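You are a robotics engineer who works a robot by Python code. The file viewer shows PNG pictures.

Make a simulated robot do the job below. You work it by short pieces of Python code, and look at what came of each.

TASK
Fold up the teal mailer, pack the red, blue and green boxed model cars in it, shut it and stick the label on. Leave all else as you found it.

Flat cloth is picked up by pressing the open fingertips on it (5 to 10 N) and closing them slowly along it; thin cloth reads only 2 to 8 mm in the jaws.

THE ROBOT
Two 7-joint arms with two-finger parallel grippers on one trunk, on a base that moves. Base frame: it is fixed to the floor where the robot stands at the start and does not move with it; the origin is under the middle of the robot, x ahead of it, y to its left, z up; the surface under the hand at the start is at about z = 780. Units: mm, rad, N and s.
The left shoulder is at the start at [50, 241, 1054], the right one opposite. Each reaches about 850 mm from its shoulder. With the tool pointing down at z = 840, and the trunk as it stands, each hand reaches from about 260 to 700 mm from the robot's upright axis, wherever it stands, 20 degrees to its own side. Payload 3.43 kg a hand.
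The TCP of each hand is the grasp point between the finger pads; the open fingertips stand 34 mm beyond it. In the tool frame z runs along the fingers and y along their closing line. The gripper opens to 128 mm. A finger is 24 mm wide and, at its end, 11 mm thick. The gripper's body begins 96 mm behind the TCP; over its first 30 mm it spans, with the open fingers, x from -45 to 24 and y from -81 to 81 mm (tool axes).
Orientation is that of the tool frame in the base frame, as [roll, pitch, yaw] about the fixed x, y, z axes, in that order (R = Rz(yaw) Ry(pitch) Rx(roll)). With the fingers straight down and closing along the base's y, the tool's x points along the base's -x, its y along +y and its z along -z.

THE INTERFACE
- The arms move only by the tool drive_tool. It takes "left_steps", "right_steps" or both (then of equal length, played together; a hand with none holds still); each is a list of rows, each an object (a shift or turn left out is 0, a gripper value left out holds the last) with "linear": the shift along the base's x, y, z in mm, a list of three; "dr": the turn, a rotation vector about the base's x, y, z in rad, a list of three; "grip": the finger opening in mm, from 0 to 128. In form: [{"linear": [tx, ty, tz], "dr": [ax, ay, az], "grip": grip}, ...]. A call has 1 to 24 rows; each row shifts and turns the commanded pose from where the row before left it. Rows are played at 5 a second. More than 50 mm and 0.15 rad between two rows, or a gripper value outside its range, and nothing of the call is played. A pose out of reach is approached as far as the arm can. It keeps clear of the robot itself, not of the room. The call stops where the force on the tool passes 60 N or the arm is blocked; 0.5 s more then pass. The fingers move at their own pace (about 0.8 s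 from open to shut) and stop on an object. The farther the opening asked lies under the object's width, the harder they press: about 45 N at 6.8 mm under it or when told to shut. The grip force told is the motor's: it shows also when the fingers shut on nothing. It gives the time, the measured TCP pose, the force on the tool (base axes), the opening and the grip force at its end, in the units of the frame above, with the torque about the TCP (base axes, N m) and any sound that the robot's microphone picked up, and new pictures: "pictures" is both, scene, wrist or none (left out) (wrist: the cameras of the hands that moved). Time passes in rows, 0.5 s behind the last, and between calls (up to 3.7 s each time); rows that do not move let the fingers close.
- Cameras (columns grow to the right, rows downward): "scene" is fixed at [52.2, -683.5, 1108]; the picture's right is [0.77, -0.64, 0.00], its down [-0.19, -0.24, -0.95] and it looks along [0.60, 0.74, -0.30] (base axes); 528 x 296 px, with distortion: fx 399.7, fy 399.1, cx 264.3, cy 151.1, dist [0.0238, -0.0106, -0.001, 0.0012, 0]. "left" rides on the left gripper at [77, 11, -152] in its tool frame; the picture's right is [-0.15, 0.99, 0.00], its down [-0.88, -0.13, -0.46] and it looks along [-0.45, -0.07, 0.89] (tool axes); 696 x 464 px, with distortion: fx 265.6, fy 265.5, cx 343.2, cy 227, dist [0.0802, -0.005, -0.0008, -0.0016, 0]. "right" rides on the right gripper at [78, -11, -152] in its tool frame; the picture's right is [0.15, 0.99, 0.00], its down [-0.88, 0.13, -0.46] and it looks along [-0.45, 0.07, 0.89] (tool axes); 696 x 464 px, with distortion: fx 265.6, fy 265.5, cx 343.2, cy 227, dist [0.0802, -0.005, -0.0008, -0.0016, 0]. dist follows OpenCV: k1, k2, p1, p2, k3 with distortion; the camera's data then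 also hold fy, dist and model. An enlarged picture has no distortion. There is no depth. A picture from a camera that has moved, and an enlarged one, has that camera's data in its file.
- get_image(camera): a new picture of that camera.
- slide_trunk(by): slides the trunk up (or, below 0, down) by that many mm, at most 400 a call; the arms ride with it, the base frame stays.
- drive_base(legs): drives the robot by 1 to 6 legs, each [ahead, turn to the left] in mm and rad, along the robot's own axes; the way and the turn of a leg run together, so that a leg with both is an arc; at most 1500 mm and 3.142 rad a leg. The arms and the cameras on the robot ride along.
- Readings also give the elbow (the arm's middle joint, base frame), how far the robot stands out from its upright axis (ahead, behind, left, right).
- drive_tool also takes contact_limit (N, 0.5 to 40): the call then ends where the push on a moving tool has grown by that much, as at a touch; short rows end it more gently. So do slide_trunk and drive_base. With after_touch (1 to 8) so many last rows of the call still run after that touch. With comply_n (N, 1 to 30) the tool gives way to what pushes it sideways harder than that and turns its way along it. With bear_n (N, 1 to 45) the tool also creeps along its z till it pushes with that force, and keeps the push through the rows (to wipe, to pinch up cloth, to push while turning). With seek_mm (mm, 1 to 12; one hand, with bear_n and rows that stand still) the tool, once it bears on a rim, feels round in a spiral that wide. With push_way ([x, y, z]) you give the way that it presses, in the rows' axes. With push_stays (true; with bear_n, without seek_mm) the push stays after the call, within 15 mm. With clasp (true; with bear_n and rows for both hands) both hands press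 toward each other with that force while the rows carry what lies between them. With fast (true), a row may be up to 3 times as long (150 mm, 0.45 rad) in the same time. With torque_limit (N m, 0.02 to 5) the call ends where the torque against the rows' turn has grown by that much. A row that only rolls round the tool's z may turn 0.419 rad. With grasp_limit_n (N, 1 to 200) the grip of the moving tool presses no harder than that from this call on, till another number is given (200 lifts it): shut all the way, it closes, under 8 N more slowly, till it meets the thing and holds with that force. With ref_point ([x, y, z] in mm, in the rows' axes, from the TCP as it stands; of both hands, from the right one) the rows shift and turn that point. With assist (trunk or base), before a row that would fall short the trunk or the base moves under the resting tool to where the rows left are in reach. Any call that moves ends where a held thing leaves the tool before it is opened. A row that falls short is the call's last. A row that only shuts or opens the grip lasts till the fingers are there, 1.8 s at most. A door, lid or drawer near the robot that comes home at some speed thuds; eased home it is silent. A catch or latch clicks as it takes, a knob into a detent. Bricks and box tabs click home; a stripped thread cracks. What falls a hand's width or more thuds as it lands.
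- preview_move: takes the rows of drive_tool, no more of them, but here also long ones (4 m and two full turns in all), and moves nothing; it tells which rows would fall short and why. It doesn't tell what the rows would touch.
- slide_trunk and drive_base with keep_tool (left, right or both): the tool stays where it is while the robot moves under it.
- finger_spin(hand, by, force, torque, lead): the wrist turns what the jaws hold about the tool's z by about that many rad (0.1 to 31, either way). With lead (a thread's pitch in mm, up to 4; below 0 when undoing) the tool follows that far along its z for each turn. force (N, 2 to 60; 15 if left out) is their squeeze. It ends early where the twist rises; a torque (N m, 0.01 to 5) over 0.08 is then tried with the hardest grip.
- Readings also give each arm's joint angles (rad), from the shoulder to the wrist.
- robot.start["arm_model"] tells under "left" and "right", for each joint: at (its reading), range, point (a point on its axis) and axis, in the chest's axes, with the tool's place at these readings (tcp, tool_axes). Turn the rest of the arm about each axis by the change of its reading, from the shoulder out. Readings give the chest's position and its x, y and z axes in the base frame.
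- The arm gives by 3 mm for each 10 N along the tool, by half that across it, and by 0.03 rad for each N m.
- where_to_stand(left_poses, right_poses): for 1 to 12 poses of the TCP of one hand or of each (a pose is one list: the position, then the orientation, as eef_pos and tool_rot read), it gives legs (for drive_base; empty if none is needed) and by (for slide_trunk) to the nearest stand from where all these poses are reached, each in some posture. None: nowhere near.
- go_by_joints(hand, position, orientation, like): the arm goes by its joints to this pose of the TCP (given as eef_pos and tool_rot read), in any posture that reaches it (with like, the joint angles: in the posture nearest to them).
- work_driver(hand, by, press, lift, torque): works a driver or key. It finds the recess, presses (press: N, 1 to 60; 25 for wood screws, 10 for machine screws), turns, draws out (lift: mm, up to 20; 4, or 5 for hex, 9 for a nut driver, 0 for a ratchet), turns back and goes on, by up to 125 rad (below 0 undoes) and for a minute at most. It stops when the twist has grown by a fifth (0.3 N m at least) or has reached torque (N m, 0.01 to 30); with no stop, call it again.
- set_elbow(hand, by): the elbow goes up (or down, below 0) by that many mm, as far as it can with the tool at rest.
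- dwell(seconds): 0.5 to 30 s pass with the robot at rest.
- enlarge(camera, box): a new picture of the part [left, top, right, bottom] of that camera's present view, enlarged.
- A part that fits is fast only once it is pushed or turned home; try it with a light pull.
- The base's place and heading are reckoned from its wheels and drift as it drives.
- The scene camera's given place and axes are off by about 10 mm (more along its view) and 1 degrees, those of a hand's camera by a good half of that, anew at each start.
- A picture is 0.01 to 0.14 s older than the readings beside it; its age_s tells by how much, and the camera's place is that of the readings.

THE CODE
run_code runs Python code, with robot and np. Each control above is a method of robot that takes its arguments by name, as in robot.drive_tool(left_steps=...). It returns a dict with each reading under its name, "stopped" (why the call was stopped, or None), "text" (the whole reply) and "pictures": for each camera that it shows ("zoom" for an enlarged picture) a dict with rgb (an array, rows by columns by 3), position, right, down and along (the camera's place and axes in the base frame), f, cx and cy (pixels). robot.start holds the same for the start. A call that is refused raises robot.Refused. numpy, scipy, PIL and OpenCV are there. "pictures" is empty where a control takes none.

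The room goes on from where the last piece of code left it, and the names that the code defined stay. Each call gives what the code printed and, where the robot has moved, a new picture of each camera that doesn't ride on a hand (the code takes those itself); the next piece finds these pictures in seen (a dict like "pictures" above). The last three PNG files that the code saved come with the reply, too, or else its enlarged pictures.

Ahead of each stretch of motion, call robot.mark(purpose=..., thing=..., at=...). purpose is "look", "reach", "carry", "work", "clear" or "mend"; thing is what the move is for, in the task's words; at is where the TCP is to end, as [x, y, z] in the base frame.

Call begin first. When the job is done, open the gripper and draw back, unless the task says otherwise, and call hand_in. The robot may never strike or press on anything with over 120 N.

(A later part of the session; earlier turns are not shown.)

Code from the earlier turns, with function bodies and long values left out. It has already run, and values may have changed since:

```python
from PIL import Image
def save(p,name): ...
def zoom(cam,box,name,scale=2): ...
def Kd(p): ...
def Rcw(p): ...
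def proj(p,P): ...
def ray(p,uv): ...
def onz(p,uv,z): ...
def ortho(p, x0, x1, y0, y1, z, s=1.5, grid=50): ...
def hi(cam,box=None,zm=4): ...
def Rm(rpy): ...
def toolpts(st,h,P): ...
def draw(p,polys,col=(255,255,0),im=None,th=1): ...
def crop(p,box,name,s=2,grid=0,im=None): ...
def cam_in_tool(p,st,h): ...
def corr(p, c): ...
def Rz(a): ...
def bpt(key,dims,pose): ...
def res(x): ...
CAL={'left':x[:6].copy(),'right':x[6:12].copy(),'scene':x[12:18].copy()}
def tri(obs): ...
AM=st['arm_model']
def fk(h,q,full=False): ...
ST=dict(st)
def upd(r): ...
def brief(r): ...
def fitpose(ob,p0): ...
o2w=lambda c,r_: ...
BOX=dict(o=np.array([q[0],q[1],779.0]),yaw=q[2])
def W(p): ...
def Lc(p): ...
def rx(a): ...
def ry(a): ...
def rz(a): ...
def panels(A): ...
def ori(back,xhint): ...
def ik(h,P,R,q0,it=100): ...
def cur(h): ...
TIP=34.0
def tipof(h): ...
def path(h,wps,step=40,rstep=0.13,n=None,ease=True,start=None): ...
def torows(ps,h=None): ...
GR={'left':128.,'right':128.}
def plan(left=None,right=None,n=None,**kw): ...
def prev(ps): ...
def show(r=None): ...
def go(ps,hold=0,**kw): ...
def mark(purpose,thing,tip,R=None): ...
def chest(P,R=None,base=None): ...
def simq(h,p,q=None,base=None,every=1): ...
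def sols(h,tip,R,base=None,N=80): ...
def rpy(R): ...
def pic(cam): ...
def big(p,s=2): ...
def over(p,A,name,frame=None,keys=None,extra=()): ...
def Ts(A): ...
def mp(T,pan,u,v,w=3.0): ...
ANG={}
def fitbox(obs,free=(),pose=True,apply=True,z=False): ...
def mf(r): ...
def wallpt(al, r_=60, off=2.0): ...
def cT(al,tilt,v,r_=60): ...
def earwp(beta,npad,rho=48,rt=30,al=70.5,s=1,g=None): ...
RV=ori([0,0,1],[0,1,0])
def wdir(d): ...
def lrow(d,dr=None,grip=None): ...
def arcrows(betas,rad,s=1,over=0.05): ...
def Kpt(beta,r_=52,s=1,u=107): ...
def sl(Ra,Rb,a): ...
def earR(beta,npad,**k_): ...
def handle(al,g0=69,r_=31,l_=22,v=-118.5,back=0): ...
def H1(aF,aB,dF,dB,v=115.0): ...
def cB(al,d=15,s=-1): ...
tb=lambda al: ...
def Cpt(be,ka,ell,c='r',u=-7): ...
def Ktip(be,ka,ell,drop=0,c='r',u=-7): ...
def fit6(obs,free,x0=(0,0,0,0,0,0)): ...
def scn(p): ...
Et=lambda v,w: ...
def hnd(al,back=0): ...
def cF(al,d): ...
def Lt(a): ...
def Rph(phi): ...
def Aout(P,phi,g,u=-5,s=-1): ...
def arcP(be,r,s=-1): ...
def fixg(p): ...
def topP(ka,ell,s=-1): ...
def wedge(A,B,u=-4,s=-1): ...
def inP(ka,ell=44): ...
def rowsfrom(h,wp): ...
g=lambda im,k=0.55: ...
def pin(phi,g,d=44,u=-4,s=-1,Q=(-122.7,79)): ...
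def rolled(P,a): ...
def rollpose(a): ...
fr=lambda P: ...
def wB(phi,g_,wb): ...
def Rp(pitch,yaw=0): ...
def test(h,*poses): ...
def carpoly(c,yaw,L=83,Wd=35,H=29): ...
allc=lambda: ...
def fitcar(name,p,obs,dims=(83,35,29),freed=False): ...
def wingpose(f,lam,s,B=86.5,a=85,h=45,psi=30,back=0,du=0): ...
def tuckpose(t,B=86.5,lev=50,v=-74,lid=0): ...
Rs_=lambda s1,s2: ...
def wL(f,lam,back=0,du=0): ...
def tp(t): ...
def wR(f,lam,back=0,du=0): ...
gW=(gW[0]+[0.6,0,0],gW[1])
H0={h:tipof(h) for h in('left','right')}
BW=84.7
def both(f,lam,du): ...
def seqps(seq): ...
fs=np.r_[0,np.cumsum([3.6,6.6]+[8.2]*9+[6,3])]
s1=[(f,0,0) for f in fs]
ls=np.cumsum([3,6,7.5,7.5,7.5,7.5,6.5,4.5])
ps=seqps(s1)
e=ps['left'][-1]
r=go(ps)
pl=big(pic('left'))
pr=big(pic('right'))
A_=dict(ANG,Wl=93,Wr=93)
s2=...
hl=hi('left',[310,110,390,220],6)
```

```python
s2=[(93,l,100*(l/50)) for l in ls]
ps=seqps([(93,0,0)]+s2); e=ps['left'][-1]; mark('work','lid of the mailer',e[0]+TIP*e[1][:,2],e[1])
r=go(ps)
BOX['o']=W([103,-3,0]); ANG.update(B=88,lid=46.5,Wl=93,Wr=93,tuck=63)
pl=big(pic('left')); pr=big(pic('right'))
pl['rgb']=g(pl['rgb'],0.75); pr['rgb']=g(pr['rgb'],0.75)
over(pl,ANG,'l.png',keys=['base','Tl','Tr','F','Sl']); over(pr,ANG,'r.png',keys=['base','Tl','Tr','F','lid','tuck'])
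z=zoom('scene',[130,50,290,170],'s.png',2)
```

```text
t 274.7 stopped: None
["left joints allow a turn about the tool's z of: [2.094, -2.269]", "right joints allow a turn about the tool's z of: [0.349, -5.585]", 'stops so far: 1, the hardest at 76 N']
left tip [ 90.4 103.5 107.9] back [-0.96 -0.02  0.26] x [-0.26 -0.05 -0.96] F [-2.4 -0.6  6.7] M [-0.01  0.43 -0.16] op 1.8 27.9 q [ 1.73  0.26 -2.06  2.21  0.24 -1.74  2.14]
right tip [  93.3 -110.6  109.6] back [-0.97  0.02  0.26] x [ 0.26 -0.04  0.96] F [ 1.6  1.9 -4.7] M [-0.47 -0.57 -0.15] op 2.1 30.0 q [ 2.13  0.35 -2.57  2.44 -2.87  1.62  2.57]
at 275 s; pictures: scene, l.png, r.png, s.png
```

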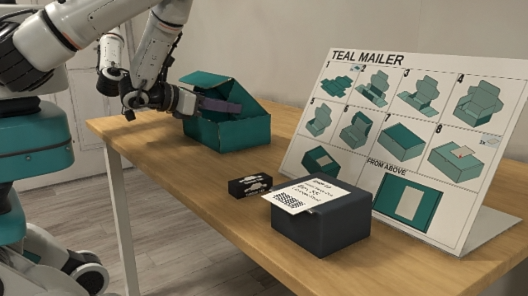

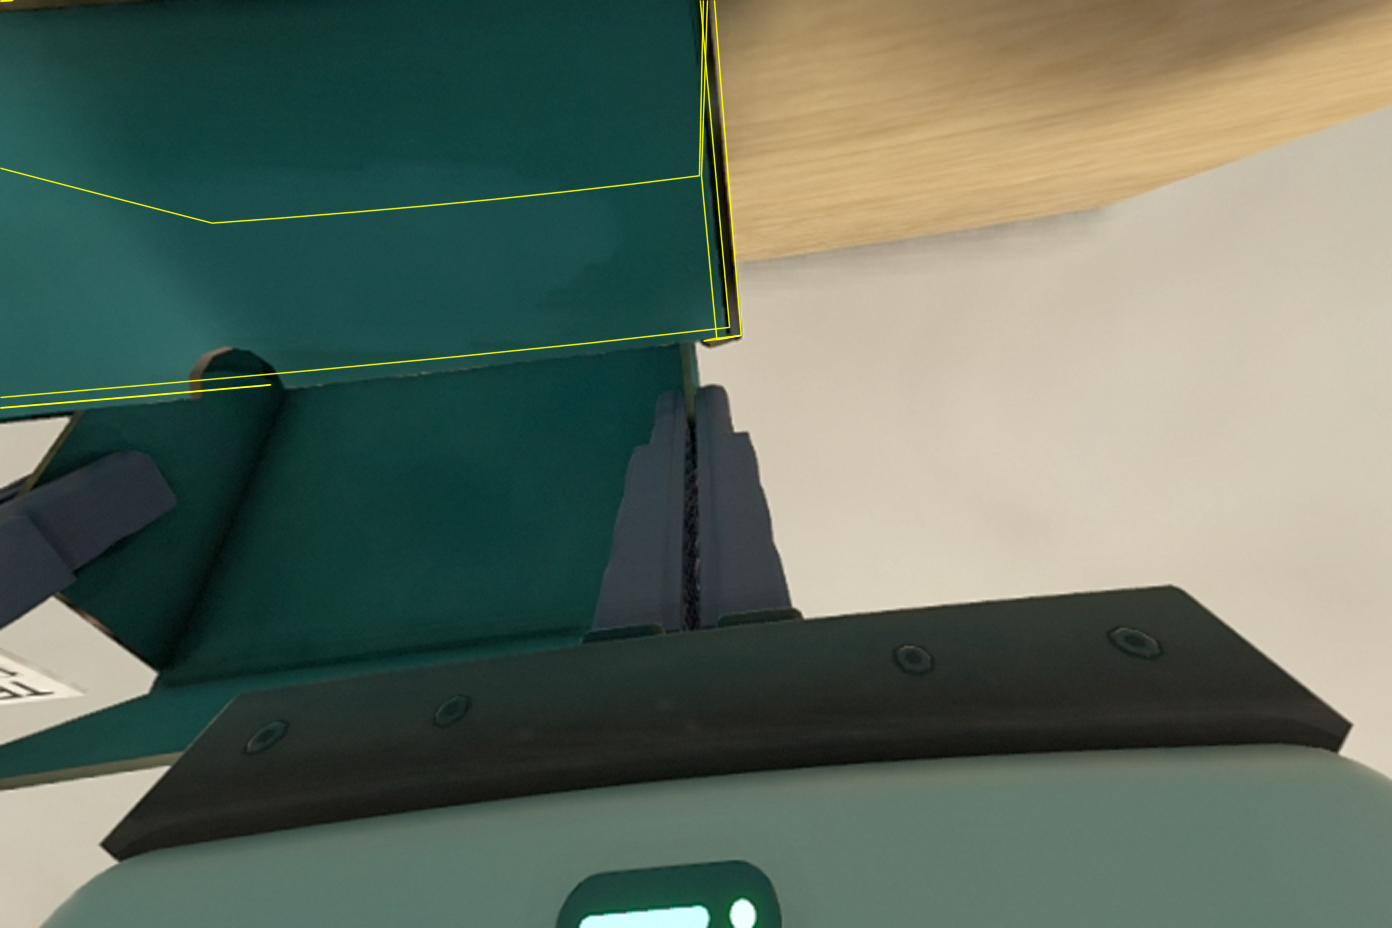

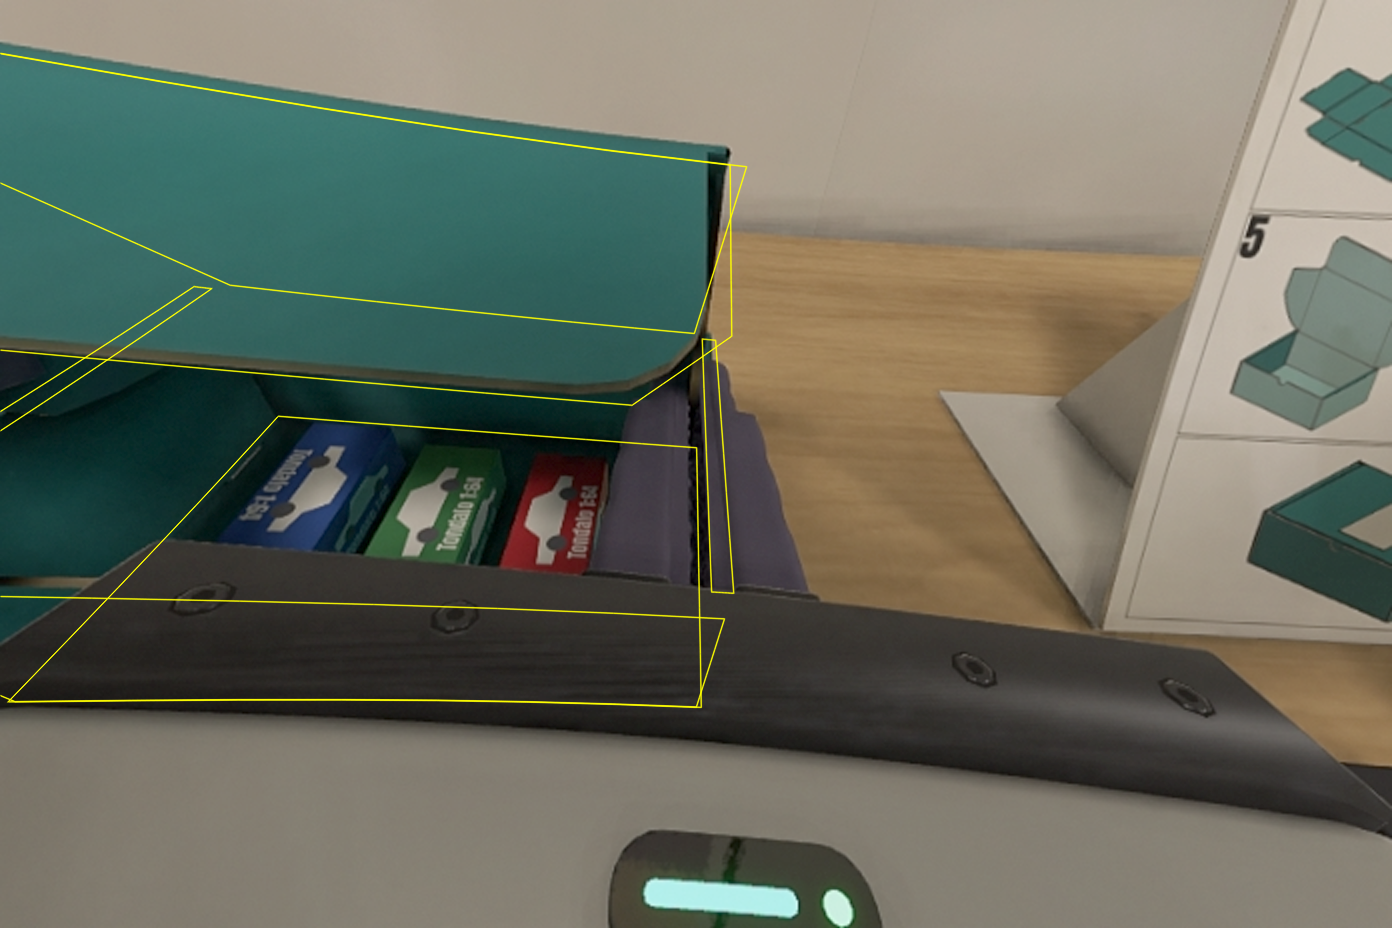

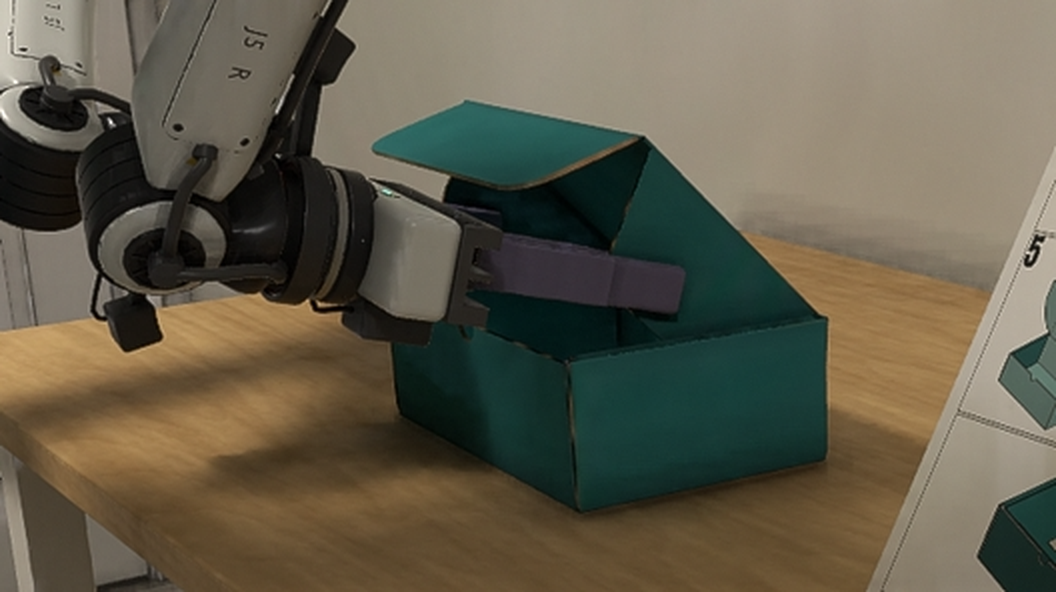

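```python
zl=scn(robot.enlarge(camera='scene',box=[250,165,382,265])['pictures']['zoom']); zl2=big(zl,3) if zl['rgb'].shape[1]<450 else big(zl)
Image.fromarray(g(zl2['rgb'],0.75)).save('s.png'); print(zl2['rgb'].shape)
z=zoom('scene',[255,170,355,226],'s2.png',2)
```

```text
(592, 1056, 3)
at 275 s; pictures: s.png, s2.png
```

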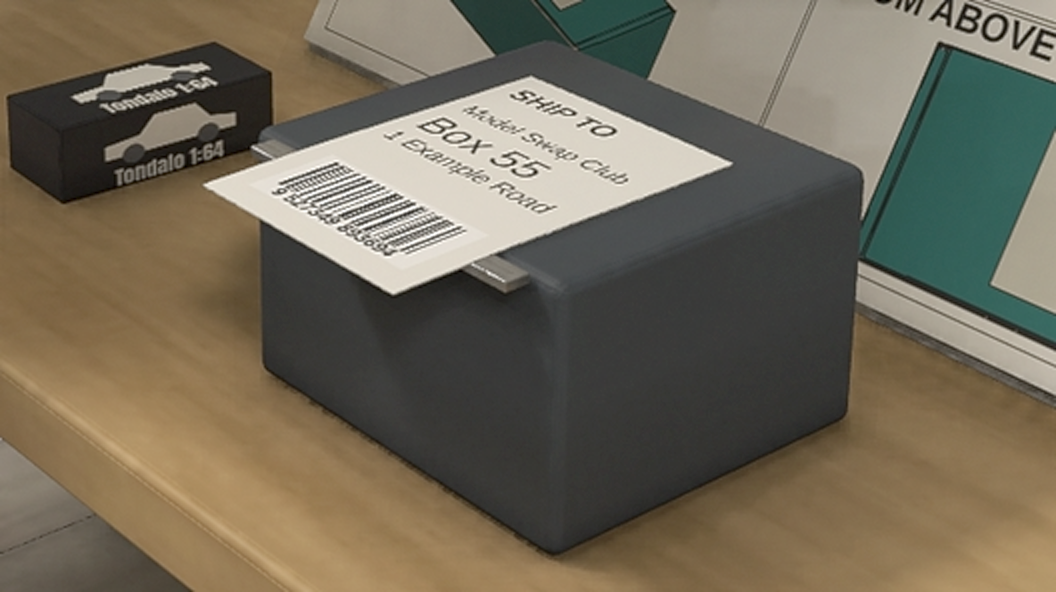

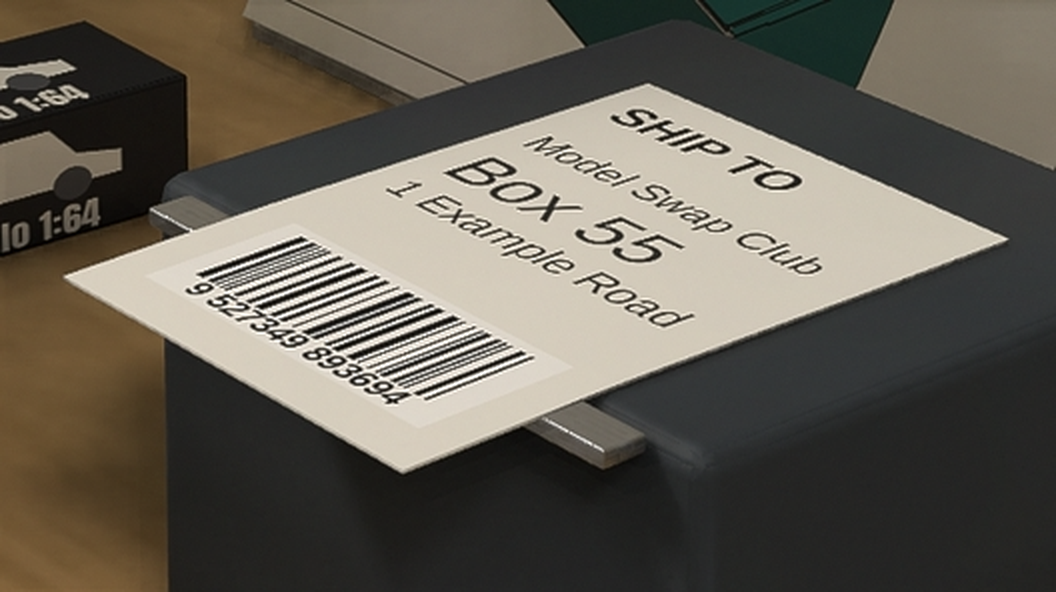

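```python
bot=onz(zl2,[(262,368),(553,557),(848,418)],780); print('disp bottom',Lc(bot).round(1))
for P,uv in ((bot[0],(260,133)),(bot[1],(560,283)),(bot[2],(864,170))):
    zz=np.arange(820,880,0.5); e=[np.linalg.norm(proj(zl2,[P[0],P[1],z_])[0]-uv) for z_ in zz]; print(zz[np.argmin(e)]-780,min(e).round(1))
LP=[(203,185),(394,294),(733,163),(530,75)]
for h in (62,66,70):
    c=Lc(onz(zl2,LP,780+h)); d=np.roll(c,-1,0)-c; print(h,c.round(1).tolist(),np.linalg.norm(d,axis=1).round(1),np.degrees(np.arctan2(d[:,1],d[:,0])).round(1))
print('bar',Lc(onz(zl2,[(252,147),(503,287),(527,277)],780+65)).round(1))
print('table edge',Lc(onz(zl2,[(0,375),(280,588)],780)).round(1))
print('robot',Lc([*ST['robot x, y, heading'][:2],780]).round(0),ST['robot x, y, heading'][2]-BOX['yaw'],Lc(ST['chest position']).round(0),Lc(ST['right_elbow']).round(0))
```

```text
disp bottom [[-177.7 -509.3    0. ]
 [-171.2 -627.5    0. ]
 [ -63.1 -622.7    0. ]]
72.5 1.7
74.5 1.2
73.0 2.3
62 [[-196.1, -509.6, 62.0], [-191.9, -589.9, 62.0], [-69.9, -582.0, 62.0], [-73.9, -500.9, 62.0]] [ 80.4 122.3  81.1 122.6] [ -87.     3.7   92.8 -175.9]
66 [[-200.7, -517.0, 66.0], [-196.5, -596.0, 66.0], [-76.3, -588.2, 66.0], [-80.2, -508.4, 66.0]] [ 79.2 120.5  79.9 120.8] [ -87.     3.7   92.8 -175.9]
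70 [[-205.3, -524.3, 70.0], [-201.2, -602.2, 70.0], [-82.7, -594.5, 70.0], [-86.6, -515.8, 70.0]] [ 78.  118.7  78.7 119. ] [ -87.     3.7   92.8 -175.9]
bar [[-175.  -502.    65. ]
 [-171.6 -606.8   65. ]
 [-163.4 -606.1   65. ]]
table edge [[-240.7 -470.     0. ]
 [-233.6 -600.1    0. ]]
robot [-544.   38.    0.] 0.059924636327046824 [-543.   38.  274.] [-213. -278.  421.]
at 275 s; pictures: none, as the robot has not moved
```

```python
LAB=dict(c=np.array([-146.2,-562.5,72.5]),yaw=np.radians(3.7),L=117.5,Wd=77.3)
def Rhor(gam,side=1,pitch=0):
    z=np.array([np.cos(gam)*np.cos(pitch),np.sin(gam)*np.cos(pitch),-np.sin(pitch)]); return ori(-z,side*np.array([-np.sin(gam),np.cos(gam),0]))
def labgrip(off,side=1,depth=18,back=0):
    e=np.array([np.cos(LAB['yaw']),np.sin(LAB['yaw']),0]); R=Rhor(LAB['yaw']+off,side)
    return LAB['c']+e*(-LAB['L']/2+depth-12*abs(np.sin(off)))-R[:,2]*back,R
tr,R0=tipof('right'); print(tr.round(1),R0.round(2))
for side in (1,-1):
  for off in (0,0.5):
    pk=labgrip(off,side,back=45); Rm_=Rhor(0.1+off/2,side,0.75)
    Rw=ry(12)@R0
    wr=[(tr-R0[:,2]*55,ry(5)@R0,18),((-85,-175,135),ry(22)@R0,22),((-150,-340,165),sl(ry(30)@R0,Rm_,0.6),30),((-225,-500,135),Rm_,36),(pk[0],pk[1],36)]
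    p=path('right',wr,step=45,rstep=0.145); print('side',side,'off',off,len(p))
    q=simq('right',p,every=8)
    pl_=(np.array([-42,0,97]),Rhor(off,side))
    p2=path('right',[(labgrip(off,side)[0]+[-10,0,50],None,0),((-130,-300,135),Rhor(off+0.1,side),0),pl_+(0,)],start=pk)
    simq('right',p2,q=q,every=5)
```

```text
[  -9.7 -107.6  109.6] [[ 0.26 -0.03  0.97]
 [-0.04 -1.   -0.02]
 [ 0.96 -0.04 -0.26]]
side 1 off 0 24
0 [ 2.13  0.34 -2.55  2.43 -2.84  1.63  2.56] 0.009 [ 310. -334.  142.]
1 [ 2.07  0.36 -2.45  2.44 -2.79  1.68  2.49] 0.059 [ 315. -339.  129.]
2 [ 1.96  0.47 -2.18  2.45 -2.66  1.75  2.26] 0.11 [ 317. -368.   97.]
3 [ 1.53  0.81 -1.53  2.47 -2.58  1.79  1.67] 0.144 [ 279. -451.  -10.]
4 [ 1.16  0.96 -0.92  2.48 -2.36  1.82  1.3 ] 0.128 [ 230. -485.  -66.]
5 [ 0.97  1.05 -0.64  2.49 -2.27  1.78  1.03] 0.134 [ 196. -503.  -81.]
6 [ 0.85  1.2  -0.46  2.49 -2.13  1.65  0.83] 0.134 [ 152. -527.  -66.]
7 [ 0.7   1.44 -0.31  2.49 -1.98  1.44  0.66] 0.122 [  95. -547.  -24.]
8 [ 0.54  1.91 -0.3   2.49 -1.82  0.96  0.55] 0.104 [  15. -535.   95.]
9 [ 0.59  2.18 -0.45  2.49 -1.69  0.68  0.33] 0.084 [ -29. -501.  151.]
10 [ 0.56  2.42 -0.56  2.49 -1.51  0.41  0.02] 0.063 [ -55. -454.  200.]
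11 [ 0.68  2.44 -0.69  2.49 -1.4   0.43 -0.31] 0.045 [ -81. -452.  187.]
12 [ 0.79  2.48 -0.83  2.49 -1.3   0.43 -0.63] 0.029 [-107. -444.  175.]
16 [ 1.4   2.52 -1.36  2.21 -1.06  0.81 -1.92] 0.0 [-187. -437.   45.]
18 [ 2.09  2.52 -1.57  2.06 -1.33  1.2  -2.1 ] 0.021 [-158. -439. -119.]
19 [ 1.69  2.52 -1.67  1.97 -0.88  0.77 -2.5 ] 0.051 [-189. -437.  -32.]
20 [ 1.98  2.53 -1.74  1.88 -0.99  0.89 -2.5 ] 0.082 [-172. -435.  -99.]
21 [ 2.22  2.55 -1.77  1.78 -1.08  1.02 -2.51] 0.113 [-143. -431. -152.]
22 [ 2.55  2.55 -1.71  1.62 -1.22  1.3  -2.52] 0.157 [ -84. -431. -206.]
23 [ 2.8   2.55 -1.64  1.52 -1.35  1.52 -2.53] 0.183 [ -32. -432. -231.]
0 [ 2.8   2.55 -1.63  1.51 -1.35  1.52 -2.54] 0.179 [ -31. -432. -232.]
1 [ 2.95  2.55 -1.59  1.35 -1.37  1.65 -2.78] 0.192 [   3. -432. -241.]
2 [ 2.95  2.55 -1.64  1.49 -1.38  1.56 -2.65] 0.16 [   4. -432. -241.]
3 [ 2.94  2.55 -1.68  1.53 -1.38  1.51 -2.62] 0.16 [   4. -432. -241.]
4 [ 2.22  2.55 -1.92  1.91 -0.93  0.69 -2.62] 0.106 [-142. -431. -154.]
5 [ 2.1   2.55 -1.98  2.06 -0.91  0.49 -2.62] 0.106 [-158. -430. -132.]
6 [ 2.    2.55 -2.05  2.22 -0.92  0.28 -2.63] 0.105 [-170. -430. -111.]
7 [ 1.93  2.55 -2.14  2.37 -0.98  0.09 -2.63] 0.085 [-177. -429.  -97.]
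9 [ 1.57  2.25 -2.33  2.44 -1.66 -0.56 -2.05] 0.041 [-134. -491.  -13.]
10 [ 1.28  1.94 -2.24  2.45 -1.47 -0.91 -2.23] 0.067 [ -48. -536.   16.]
11 [ 0.51  1.68 -1.57  2.46 -1.31 -1.22 -2.39] 0.093 [  44. -552.   11.]
12 [-0.19  1.44 -0.81  2.48 -1.21 -1.21 -2.65] 0.106 [  53. -547.  -56.]
13 [ 0.44  1.26 -1.41  2.49 -1.1  -1.35 -2.86] 0.097 [ 101. -530. -101.]
14 [ 1.02  1.03 -1.97  2.49 -0.93 -1.67 -2.91] 0.07 [ 195. -497.  -98.]
15 [ 1.15  0.84 -2.03  2.49 -0.78 -1.84 -2.95] 0.033 [ 248. -459.  -99.]
17 [ 1.23  0.56 -2.01  2.37 -0.58 -1.96 -2.93] 0.014 [ 304. -390.  -99.]
18 [ 1.21  0.44 -1.97  2.26 -0.53 -1.96 -2.93] 0.02 [ 317. -357. -109.]
19 [ 1.2   0.38 -1.95  2.19 -0.51 -1.97 -2.93] 0.02 [ 322. -338. -114.]
side 1 off 0.5 26
0 [ 2.13  0.34 -2.55  2.43 -2.84  1.63  2.56] 0.009 [ 310. -334.  142.]
1 [ 2.08  0.36 -2.45  2.44 -2.79  1.68  2.49] 0.058 [ 315. -339.  129.]
2 [ 1.96  0.46 -2.19  2.45 -2.66  1.75  2.27] 0.109 [ 317. -366.   98.]
3 [ 1.54  0.8  -1.55  2.47 -2.59  1.8   1.69] 0.144 [ 281. -449.   -7.]
4 [ 1.16  0.95 -0.94  2.48 -2.38  1.82  1.31] 0.13 [ 233. -483.  -67.]
5 [ 0.95  1.04 -0.64  2.49 -2.29  1.77  1.04] 0.138 [ 196. -502.  -84.]
6 [ 0.81  1.21 -0.44  2.49 -2.15  1.6   0.83] 0.142 [ 147. -528.  -67.]
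7 [ 0.59  1.52 -0.26  2.49 -1.99  1.29  0.68] 0.131 [  77. -550.   -6.]
8 [ 0.54  1.99 -0.38  2.49 -1.85  0.77  0.58] 0.111 [   4. -527.  113.]
9 [ 0.58  2.21 -0.53  2.49 -1.73  0.52  0.33] 0.088 [ -32. -496.  158.]
10 [ 0.56  2.4  -0.64  2.49 -1.52  0.29 -0.02] 0.063 [ -53. -460.  195.]
11 [ 0.69  2.41 -0.76  2.49 -1.33  0.32 -0.4 ] 0.046 [ -79. -459.  179.]
12 [ 0.77  2.45 -0.86  2.49 -1.15  0.32 -0.78] 0.025 [-100. -450.  175.]
16 [ 1.41  2.44 -1.32  2.22 -0.95  0.86 -1.88] 0.0 [-171. -455.   42.]
24 [ 2.8   2.41 -1.73  1.09 -1.15  1.83 -2.95] 0.018 [ -20. -464. -205.]
25 [ 2.8   2.42 -1.74  1.06 -1.1   1.83 -2.96] 0.045 [ -20. -461. -208.]
0 [ 2.8   2.42 -1.74  1.05 -1.1   1.83 -2.96] 0.043 [ -20. -461. -208.]
1 [ 2.8   2.39 -1.77  1.05 -1.07  1.82 -2.96] 0.021 [ -17. -468. -201.]
5 [ 2.56  2.5  -1.97  1.56 -0.8   1.4  -2.9 ] 0.0 [ -74. -442. -201.]
7 [ 2.36  2.52 -2.08  1.86 -0.7   1.1  -2.93] 0.012 [-113. -436. -179.]
8 [ 2.3   2.52 -2.14  2.   -0.69  0.95 -2.93] 0.017 [-123. -435. -170.]
9 [ 2.27  2.52 -2.21  2.12 -0.71  0.82 -2.93] 0.014 [-128. -434. -166.]
10 [ 2.24  2.51 -2.29  2.21 -0.72  0.68 -2.97] 0.0 [-131. -435. -161.]
13 [ 2.13  2.21 -2.51  2.47 -0.79  0.09 -2.92] 0.039 [ -91. -497. -107.]
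14 [ 2.1   2.   -2.51  2.48 -0.71 -0.07 -2.92] 0.071 [ -45. -527.  -74.]
15 [ 1.73  1.45 -2.52  2.48 -1.15 -0.82 -2.48] 0.001 [ 101. -547.   -8.]
19 [ 1.52  0.74 -2.3   2.34 -0.73 -1.35 -2.64] 0.0 [ 287. -440.  -26.]
side -1 off 0 22
0 [ 2.13  0.34 -2.55  2.43 -2.84  1.63  2.56] 0.009 [ 310. -334.  142.]
1 [ 2.07  0.36 -2.45  2.44 -2.79  1.68  2.49] 0.06 [ 315. -339.  129.]
2 [ 1.96  0.48 -2.17  2.45 -2.65  1.75  2.25] 0.111 [ 316. -369.   96.]
3 [ 1.51  0.81 -1.51  2.47 -2.57  1.79  1.66] 0.144 [ 277. -453.  -12.]
4 [ 1.15  0.96 -0.91  2.48 -2.35  1.82  1.3 ] 0.126 [ 228. -487.  -66.]
5 [ 0.97  1.05 -0.62  2.49 -2.25  1.8   1.29] 0.128 [ 196. -503.  -80.]
6 [ 0.87  1.2  -0.45  2.49 -2.1   1.7   1.35] 0.121 [ 153. -527.  -64.]
7 [ 0.71  1.45 -0.28  2.49 -1.93  1.48  1.44] 0.104 [  92. -548.  -19.]
8 [ 0.59  1.98 -0.33  2.49 -1.73  0.94  1.56] 0.082 [  -0. -528.  109.]
9 [ 0.67  2.23 -0.51  2.49 -1.58  0.69  1.53] 0.057 [ -48. -493.  154.]
10 [ 0.7   2.41 -0.66  2.49 -1.39  0.5   1.41] 0.031 [ -81. -458.  180.]
16 [ 2.12  2.53 -1.57  2.07 -1.35  1.23  1.05] 0.01 [-157. -435. -127.]
21 [ 1.81  2.53 -2.19  1.69  0.18  0.83 -0.62] 0.0 [-185. -433.  -68.]
0 [ 1.81  2.53 -2.19  1.69  0.18  0.83 -0.62] 0.0 [-185. -433.  -68.]
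5 [ 1.77  2.52 -2.08  2.03  0.22  0.49 -0.61] 0.0 [-184. -437.  -57.]
9 [ 1.93  2.53 -2.42  2.44  1.02  0.18 -1.7 ] 0.041 [-175. -430. -100.]
10 [ 2.02  2.53 -2.48  2.45  0.97  0.11 -1.69] 0.092 [-165. -429. -122.]
11 [ 2.1   2.53 -2.49  2.47 -0.06  0.02 -0.66] 0.16 [-155. -429. -138.]
12 [ 0.7   1.48 -1.73  2.48 -1.19 -1.3   0.53] 0.104 [  79. -548.  -40.]
13 [ 0.05  1.21 -0.98  2.49 -1.12 -1.22  0.22] 0.096 [  67. -525. -124.]
14 [-0.14  0.86 -0.73  2.49 -1.06 -1.08 -0.14] 0.07 [  36. -467. -213.]
15 [-0.13  0.62 -0.72  2.49 -1.01 -1.06 -0.4 ] 0.033 [  32. -411. -259.]
19 [ 0.08  0.19 -0.94  2.19 -1.13 -1.16 -0.56] 0.0 [  86. -283. -306.]
side -1 off 0.5 22
0 [ 2.13  0.34 -2.55  2.43 -2.84  1.63  2.56] 0.009 [ 310. -334.  142.]
1 [ 2.07  0.36 -2.45  2.44 -2.79  1.68  2.49] 0.059 [ 315. -339.  129.]
2 [ 1.96  0.47 -2.18  2.45 -2.65  1.75  2.26] 0.11 [ 317. -368.   97.]
3 [ 1.53  0.8  -1.53  2.47 -2.58  1.79  1.68] 0.143 [ 279. -450.   -8.]
4 [ 1.16  0.96 -0.93  2.48 -2.36  1.82  1.3 ] 0.128 [ 230. -485.  -66.]
5 [ 0.97  1.07 -0.61  2.49 -2.21  1.77  1.27] 0.121 [ 190. -508.  -77.]
6 [ 0.82  1.28 -0.4   2.49 -2.03  1.61  1.31] 0.104 [ 133. -536.  -52.]
7 [ 0.53  1.8  -0.23  2.49 -1.79  1.1   1.42] 0.077 [  33. -544.   66.]
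8 [ 0.69  2.1  -0.49  2.49 -1.6   0.78  1.38] 0.046 [ -31. -513.  127.]
9 [ 0.79  2.26 -0.67  2.49 -1.42  0.64  1.27] 0.015 [ -73. -488.  143.]
16 [ 1.53  2.38 -1.58  1.76 -0.63  1.06  0.33] 0.0 [-161. -469.    9.]
21 [ 2.28  2.16 -2.24  0.86 -0.27  1.64 -0.28] 0.0 [ -64. -507. -114.]
0 [ 2.28  2.16 -2.24  0.86 -0.27  1.64 -0.28] 0.0 [ -64. -507. -114.]
5 [ 2.07  2.32 -2.07  1.56 -0.29  1.18 -0.12] 0.0 [-119. -480. -104.]
10 [ 2.06  2.39 -2.28  2.21 -0.4   0.58 -0.11] 0.0 [-135. -464. -113.]
15 [ 1.71  1.45 -2.49  2.48  1.99  0.82 -2.48] 0.001 [ 100. -548.   -9.]
19 [ 1.5   0.75 -2.28  2.34  2.41  1.34 -2.65] 0.0 [ 285. -442.  -29.]
at 275 s; pictures: none, as the robot has not moved
```

```python
def simr(h,p,q=None,base=None):
    q=np.array(ST[h+'_joint angles']) if q is None else q; lo,hi_=np.array(AM[h]['range']).T; worst=0; mm=9; jump=0
    for (P,R,g_) in p:
        q2,e=ik(h,*chest(P,R,base),q); jump=max(jump,np.abs(q2-q).max()); q=q2; worst=max(worst,e); mm=min(mm,np.minimum(q-lo,hi_-q).min())
    return q,round(worst,3),round(mm,2),round(jump,2)
hd=ST['robot x, y, heading'][2]-BOX['yaw']
for bk,dz in ((100,0),(130,0),(130,-80)):
  base=np.array([-bk*np.cos(hd),-bk*np.sin(hd),dz]); b0=base*[1,1,0]
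  for off in (0,0.35,0.55):
    side=-1; pk=labgrip(off,side,back=45); Rm_=Rhor(0.1+off/2,side,0.75); st=(tr+b0,R0)
    wr=[((-85,-215,150),ry(30)@R0,22),((-140,-360,175),sl(ry(35)@R0,Rm_,0.6),30),((-215,-500,135),Rm_,36),(pk[0],pk[1],36)]
    p=path('right',wr,step=45,rstep=0.145,start=st); q,*a=simr('right',p,base=base)
    p2=path('right',[(labgrip(off,side)[0]+[-10,0,50],None,0),((-100,-300,135),Rhor(off+0.15,side),0),(np.array([-42,0,97]),Rhor(off,side),0)],start=pk)
    q2,*b=simr('right',p2,q=q,base=base); print(bk,dz,off,q.round(2),a,q2.round(2),b)
  for tip,pt in (((-40,70,170),15),((-40,40,170),20),((-55,40,140),20),((-55,40,100),45),((-40,0,84),25)):
    s_=sols('left',tip,ry(-pt)@RV,base=base,N=12); print('   L',tip,pt,len(s_),s_[0][1].round(2) if s_ else None)
```

```text
100 0 0 [ 2.26  2.51 -2.21  1.68 -0.43  0.63 -0.16] [np.float64(0.009), np.float64(0.02), np.float64(0.43)] [ 1.49  0.3  -2.09  1.93 -0.2  -1.76  0.48] [np.float64(0.0), np.float64(0.04), np.float64(0.61)]
100 0 0.35 [ 2.94  2.45 -1.97  1.13 -1.13  1.53  0.13] [np.float64(0.009), np.float64(0.02), np.float64(0.33)] [ 2.77  2.54 -2.55  2.49 -1.78  0.84  1.25] [np.float64(0.653), np.float64(0.02), np.float64(0.16)]
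100 0 0.55 [ 2.94  2.1  -2.4   0.64 -0.71  1.69 -0.15] [np.float64(0.009), np.float64(0.02), np.float64(0.33)] [ 2.8   2.55 -2.55  2.46 -1.63  0.9   1.13] [np.float64(0.571), np.float64(0.02), np.float64(0.18)]
   L (-40, 70, 170) 15 1 [ 1.88  0.04 -1.56  0.96 -1.53  1.6   2.43]
   L (-40, 40, 170) 20 1 [ 1.91  0.01 -1.61  1.03 -1.55  1.51  2.54]
   L (-55, 40, 140) 20 0 None
   L (-55, 40, 100) 45 3 [ 2.02  0.11 -2.01  1.71  1.14 -1.13  0.15]
   L (-40, 0, 84) 25 1 [ 2.09 -0.17 -2.2   1.16  1.96 -1.01 -0.44]
130 0 0 [ 2.43  2.52 -2.23  1.66 -0.68  0.64  0.02] [np.float64(0.009), np.float64(0.02), np.float64(0.39)] [ 1.52  0.28 -2.11  1.83 -0.16 -1.67  0.52] [np.float64(0.0), np.float64(0.05), np.float64(0.46)]
130 0 0.35 [ 2.94  2.4  -2.09  1.1  -1.05  1.43  0.1 ] [np.float64(0.009), np.float64(0.02), np.float64(0.34)] [ 2.88  2.55 -2.55  2.46 -1.81  0.94  1.3 ] [np.float64(0.68), np.float64(0.02), np.float64(0.12)]
130 0 0.55 [ 2.94  2.13 -2.41  0.74 -0.72  1.58 -0.11] [np.float64(0.024), np.float64(0.02), np.float64(0.34)] [ 2.89  2.55 -2.55  2.44 -1.67  0.98  1.18] [np.float64(0.606), np.float64(0.02), np.float64(0.15)]
   L (-40, 70, 170) 15 1 [ 1.63 -0.15 -0.89  0.71  0.89 -1.83 -0.94]
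   L (-40, 40, 170) 20 5 [ 1.9  -0.07 -1.64  0.82 -1.53  1.49  2.41]
   L (-55, 40, 140) 20 3 [ 1.7  -0.02 -1.36  0.99  1.28 -1.61 -0.65]
   L (-55, 40, 100) 45 3 [ 1.62  0.18 -1.58  1.59  0.85 -1.41 -0.16]
   L (-40, 0, 84) 25 2 [ 1.92 -0.14 -2.    0.98  1.75 -1.15 -0.53]
130 -80 0 [ 2.42  2.48 -2.04  1.8  -0.93  0.65  0.4 ] [np.float64(0.044), np.float64(0.03), np.float64(0.36)] [ 1.23  0.42 -1.54  1.95 -0.32 -1.58 -0.01] [np.float64(0.001), np.float64(0.08), np.float64(0.45)]
130 -80 0.35 [ 2.93  2.35 -1.99  1.26 -1.1   1.42  0.33] [np.float64(0.044), np.float64(0.03), np.float64(0.33)] [ 2.81  1.75 -2.55  2.43 -1.9   0.53  1.9 ] [np.float64(0.52), np.float64(0.02), np.float64(0.31)]
130 -80 0.55 [ 2.94  2.05 -2.28  0.82 -0.76  1.6   0.07] [np.float64(0.044), np.float64(0.03), np.float64(0.33)] [ 1.69  0.79 -2.05  2.03 -0.49 -0.82  0.54] [np.float64(0.388), np.float64(0.02), np.float64(1.27)]
   L (-40, 70, 170) 15 1 [ 1.97 -0.33 -1.14  0.13  1.22 -1.74 -1.16]
   L (-40, 40, 170) 20 2 [ 2.02 -0.21 -1.62  0.49 -1.45  1.61  2.22]
   L (-55, 40, 140) 20 1 [ 2.22 -0.16 -2.18  0.8  -0.87  1.34  2.29]
   L (-55, 40, 100) 45 1 [ 1.02 -0.32 -0.51  1.54 -0.12 -1.89 -1.07]
   L (-40, 0, 84) 25 3 [ 1.84 -0.13 -1.55  0.86  1.43 -1.48 -0.63]
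at 275 s; pictures: none, as the robot has not moved
```

```python
tl,Rl=tipof('left'); mark('clear','wings of the lid',tl+[-95,-110,0],Rl)
r=upd(robot.drive_tool(left_steps=[{'grip':24}],right_steps=[{'grip':24}],grasp_limit_n=200)); GR.update(left=24,right=24); show(r)
pl=big(pic('left')); pr=big(pic('right')); Image.fromarray(g(np.hstack([pl['rgb'][:,400:1000],pr['rgb'][:,400:1000]]),0.7)).save('l.png')
z=zoom('scene',[130,50,290,170],'s.png',2)
```

```text
t 276.3 stopped: None
["left joints allow a turn about the tool's z of: [2.094, -2.269]", "right joints allow a turn about the tool's z of: [0.349, -5.585]", 'stops so far: 1, the hardest at 76 N']
left tip [-14.3 107.5 108.6] back [-0.96 -0.02  0.27] x [-0.27 -0.05 -0.96] F [-0.  -0.6 -0.3] M [ 0.03 -0.02 -0.02] op 23.8 0.1 q [ 1.73  0.27 -2.06  2.21  0.25 -1.74  2.14]
right tip [ -11.1 -108.8  109.6] back [-0.96  0.02  0.28] x [ 0.27 -0.06  0.96] F [-0.6 -0.6 -0.1] M [ 0.02 -0.02  0.01] op 24.2 0.2 q [ 2.13  0.36 -2.56  2.44 -2.86  1.61  2.57]
at 276 s; pictures: scene, l.png, s.png
```

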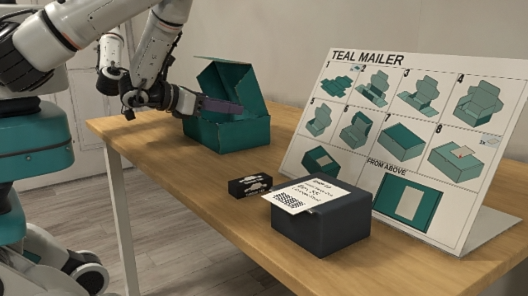

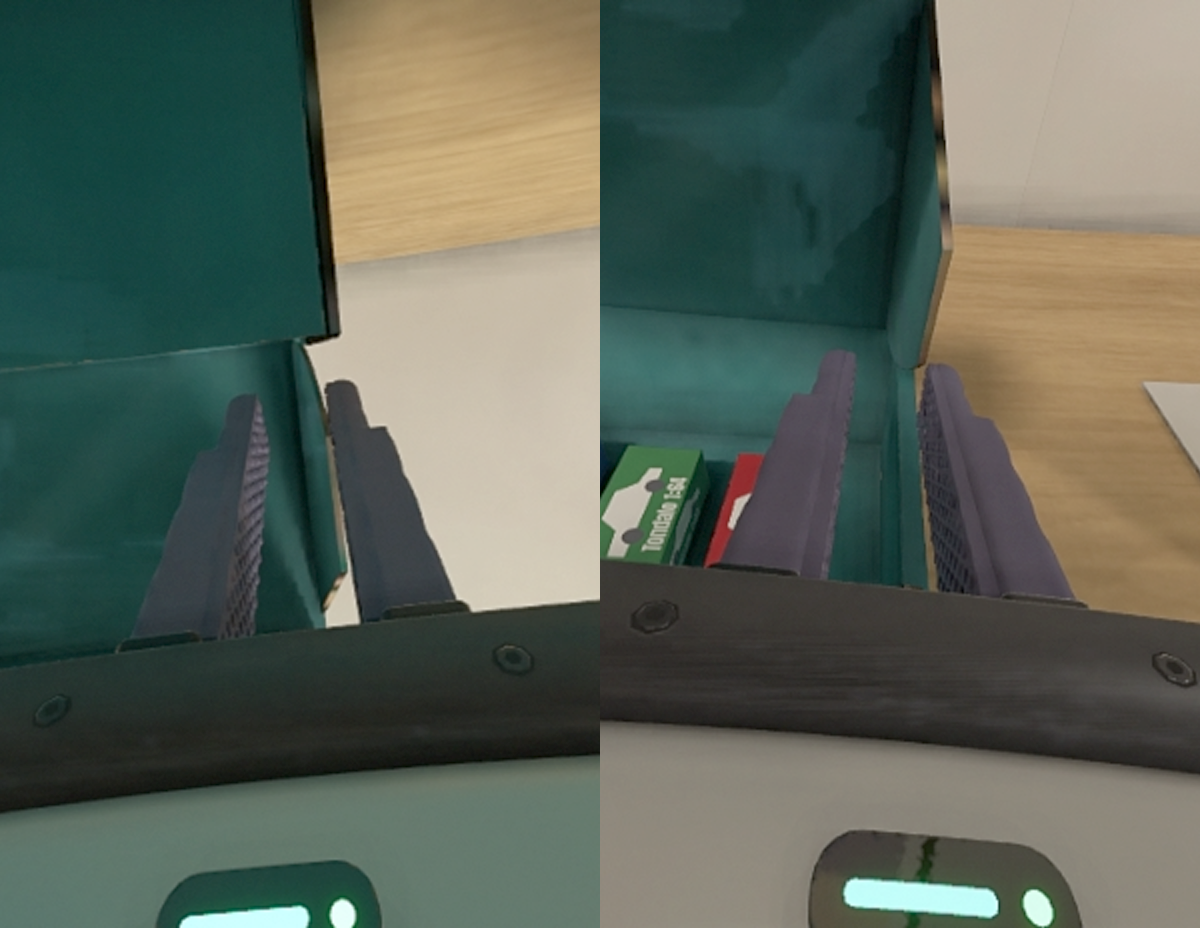

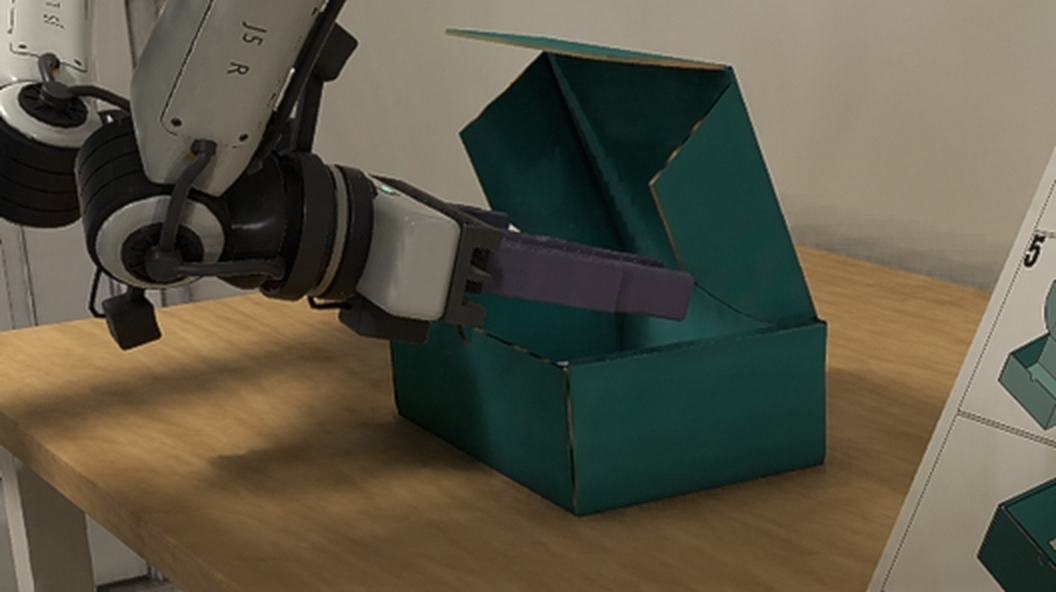

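```python
hr=corr(hi('right',[290,0,420,240],6),CAL['right']); hr['rgb']=g(hr['rgb'],0.6); Image.fromarray(hr['rgb']).save('hr.png'); print(hr['rgb'].shape)
hl=corr(hi('left',[310,150,420,320],6),CAL['left']); hl['rgb']=g(hl['rgb'],0.6); Image.fromarray(hl['rgb']).save('hl.png')
zs=scn(robot.enlarge(camera='scene',box=[185,50,300,160])['pictures']['zoom']); zs=big(zs,3); zs['rgb']=g(zs['rgb'],0.7)
over(zs,dict(ANG,lid=24,B=88,Wl=80,Wr=80,tuck=61),'s.png',keys=['lid','Wl','Wr','tuck','Sr','F'])
```

```text
(1372, 776, 3)
at 276 s; pictures: hr.png, hl.png, s.png
```

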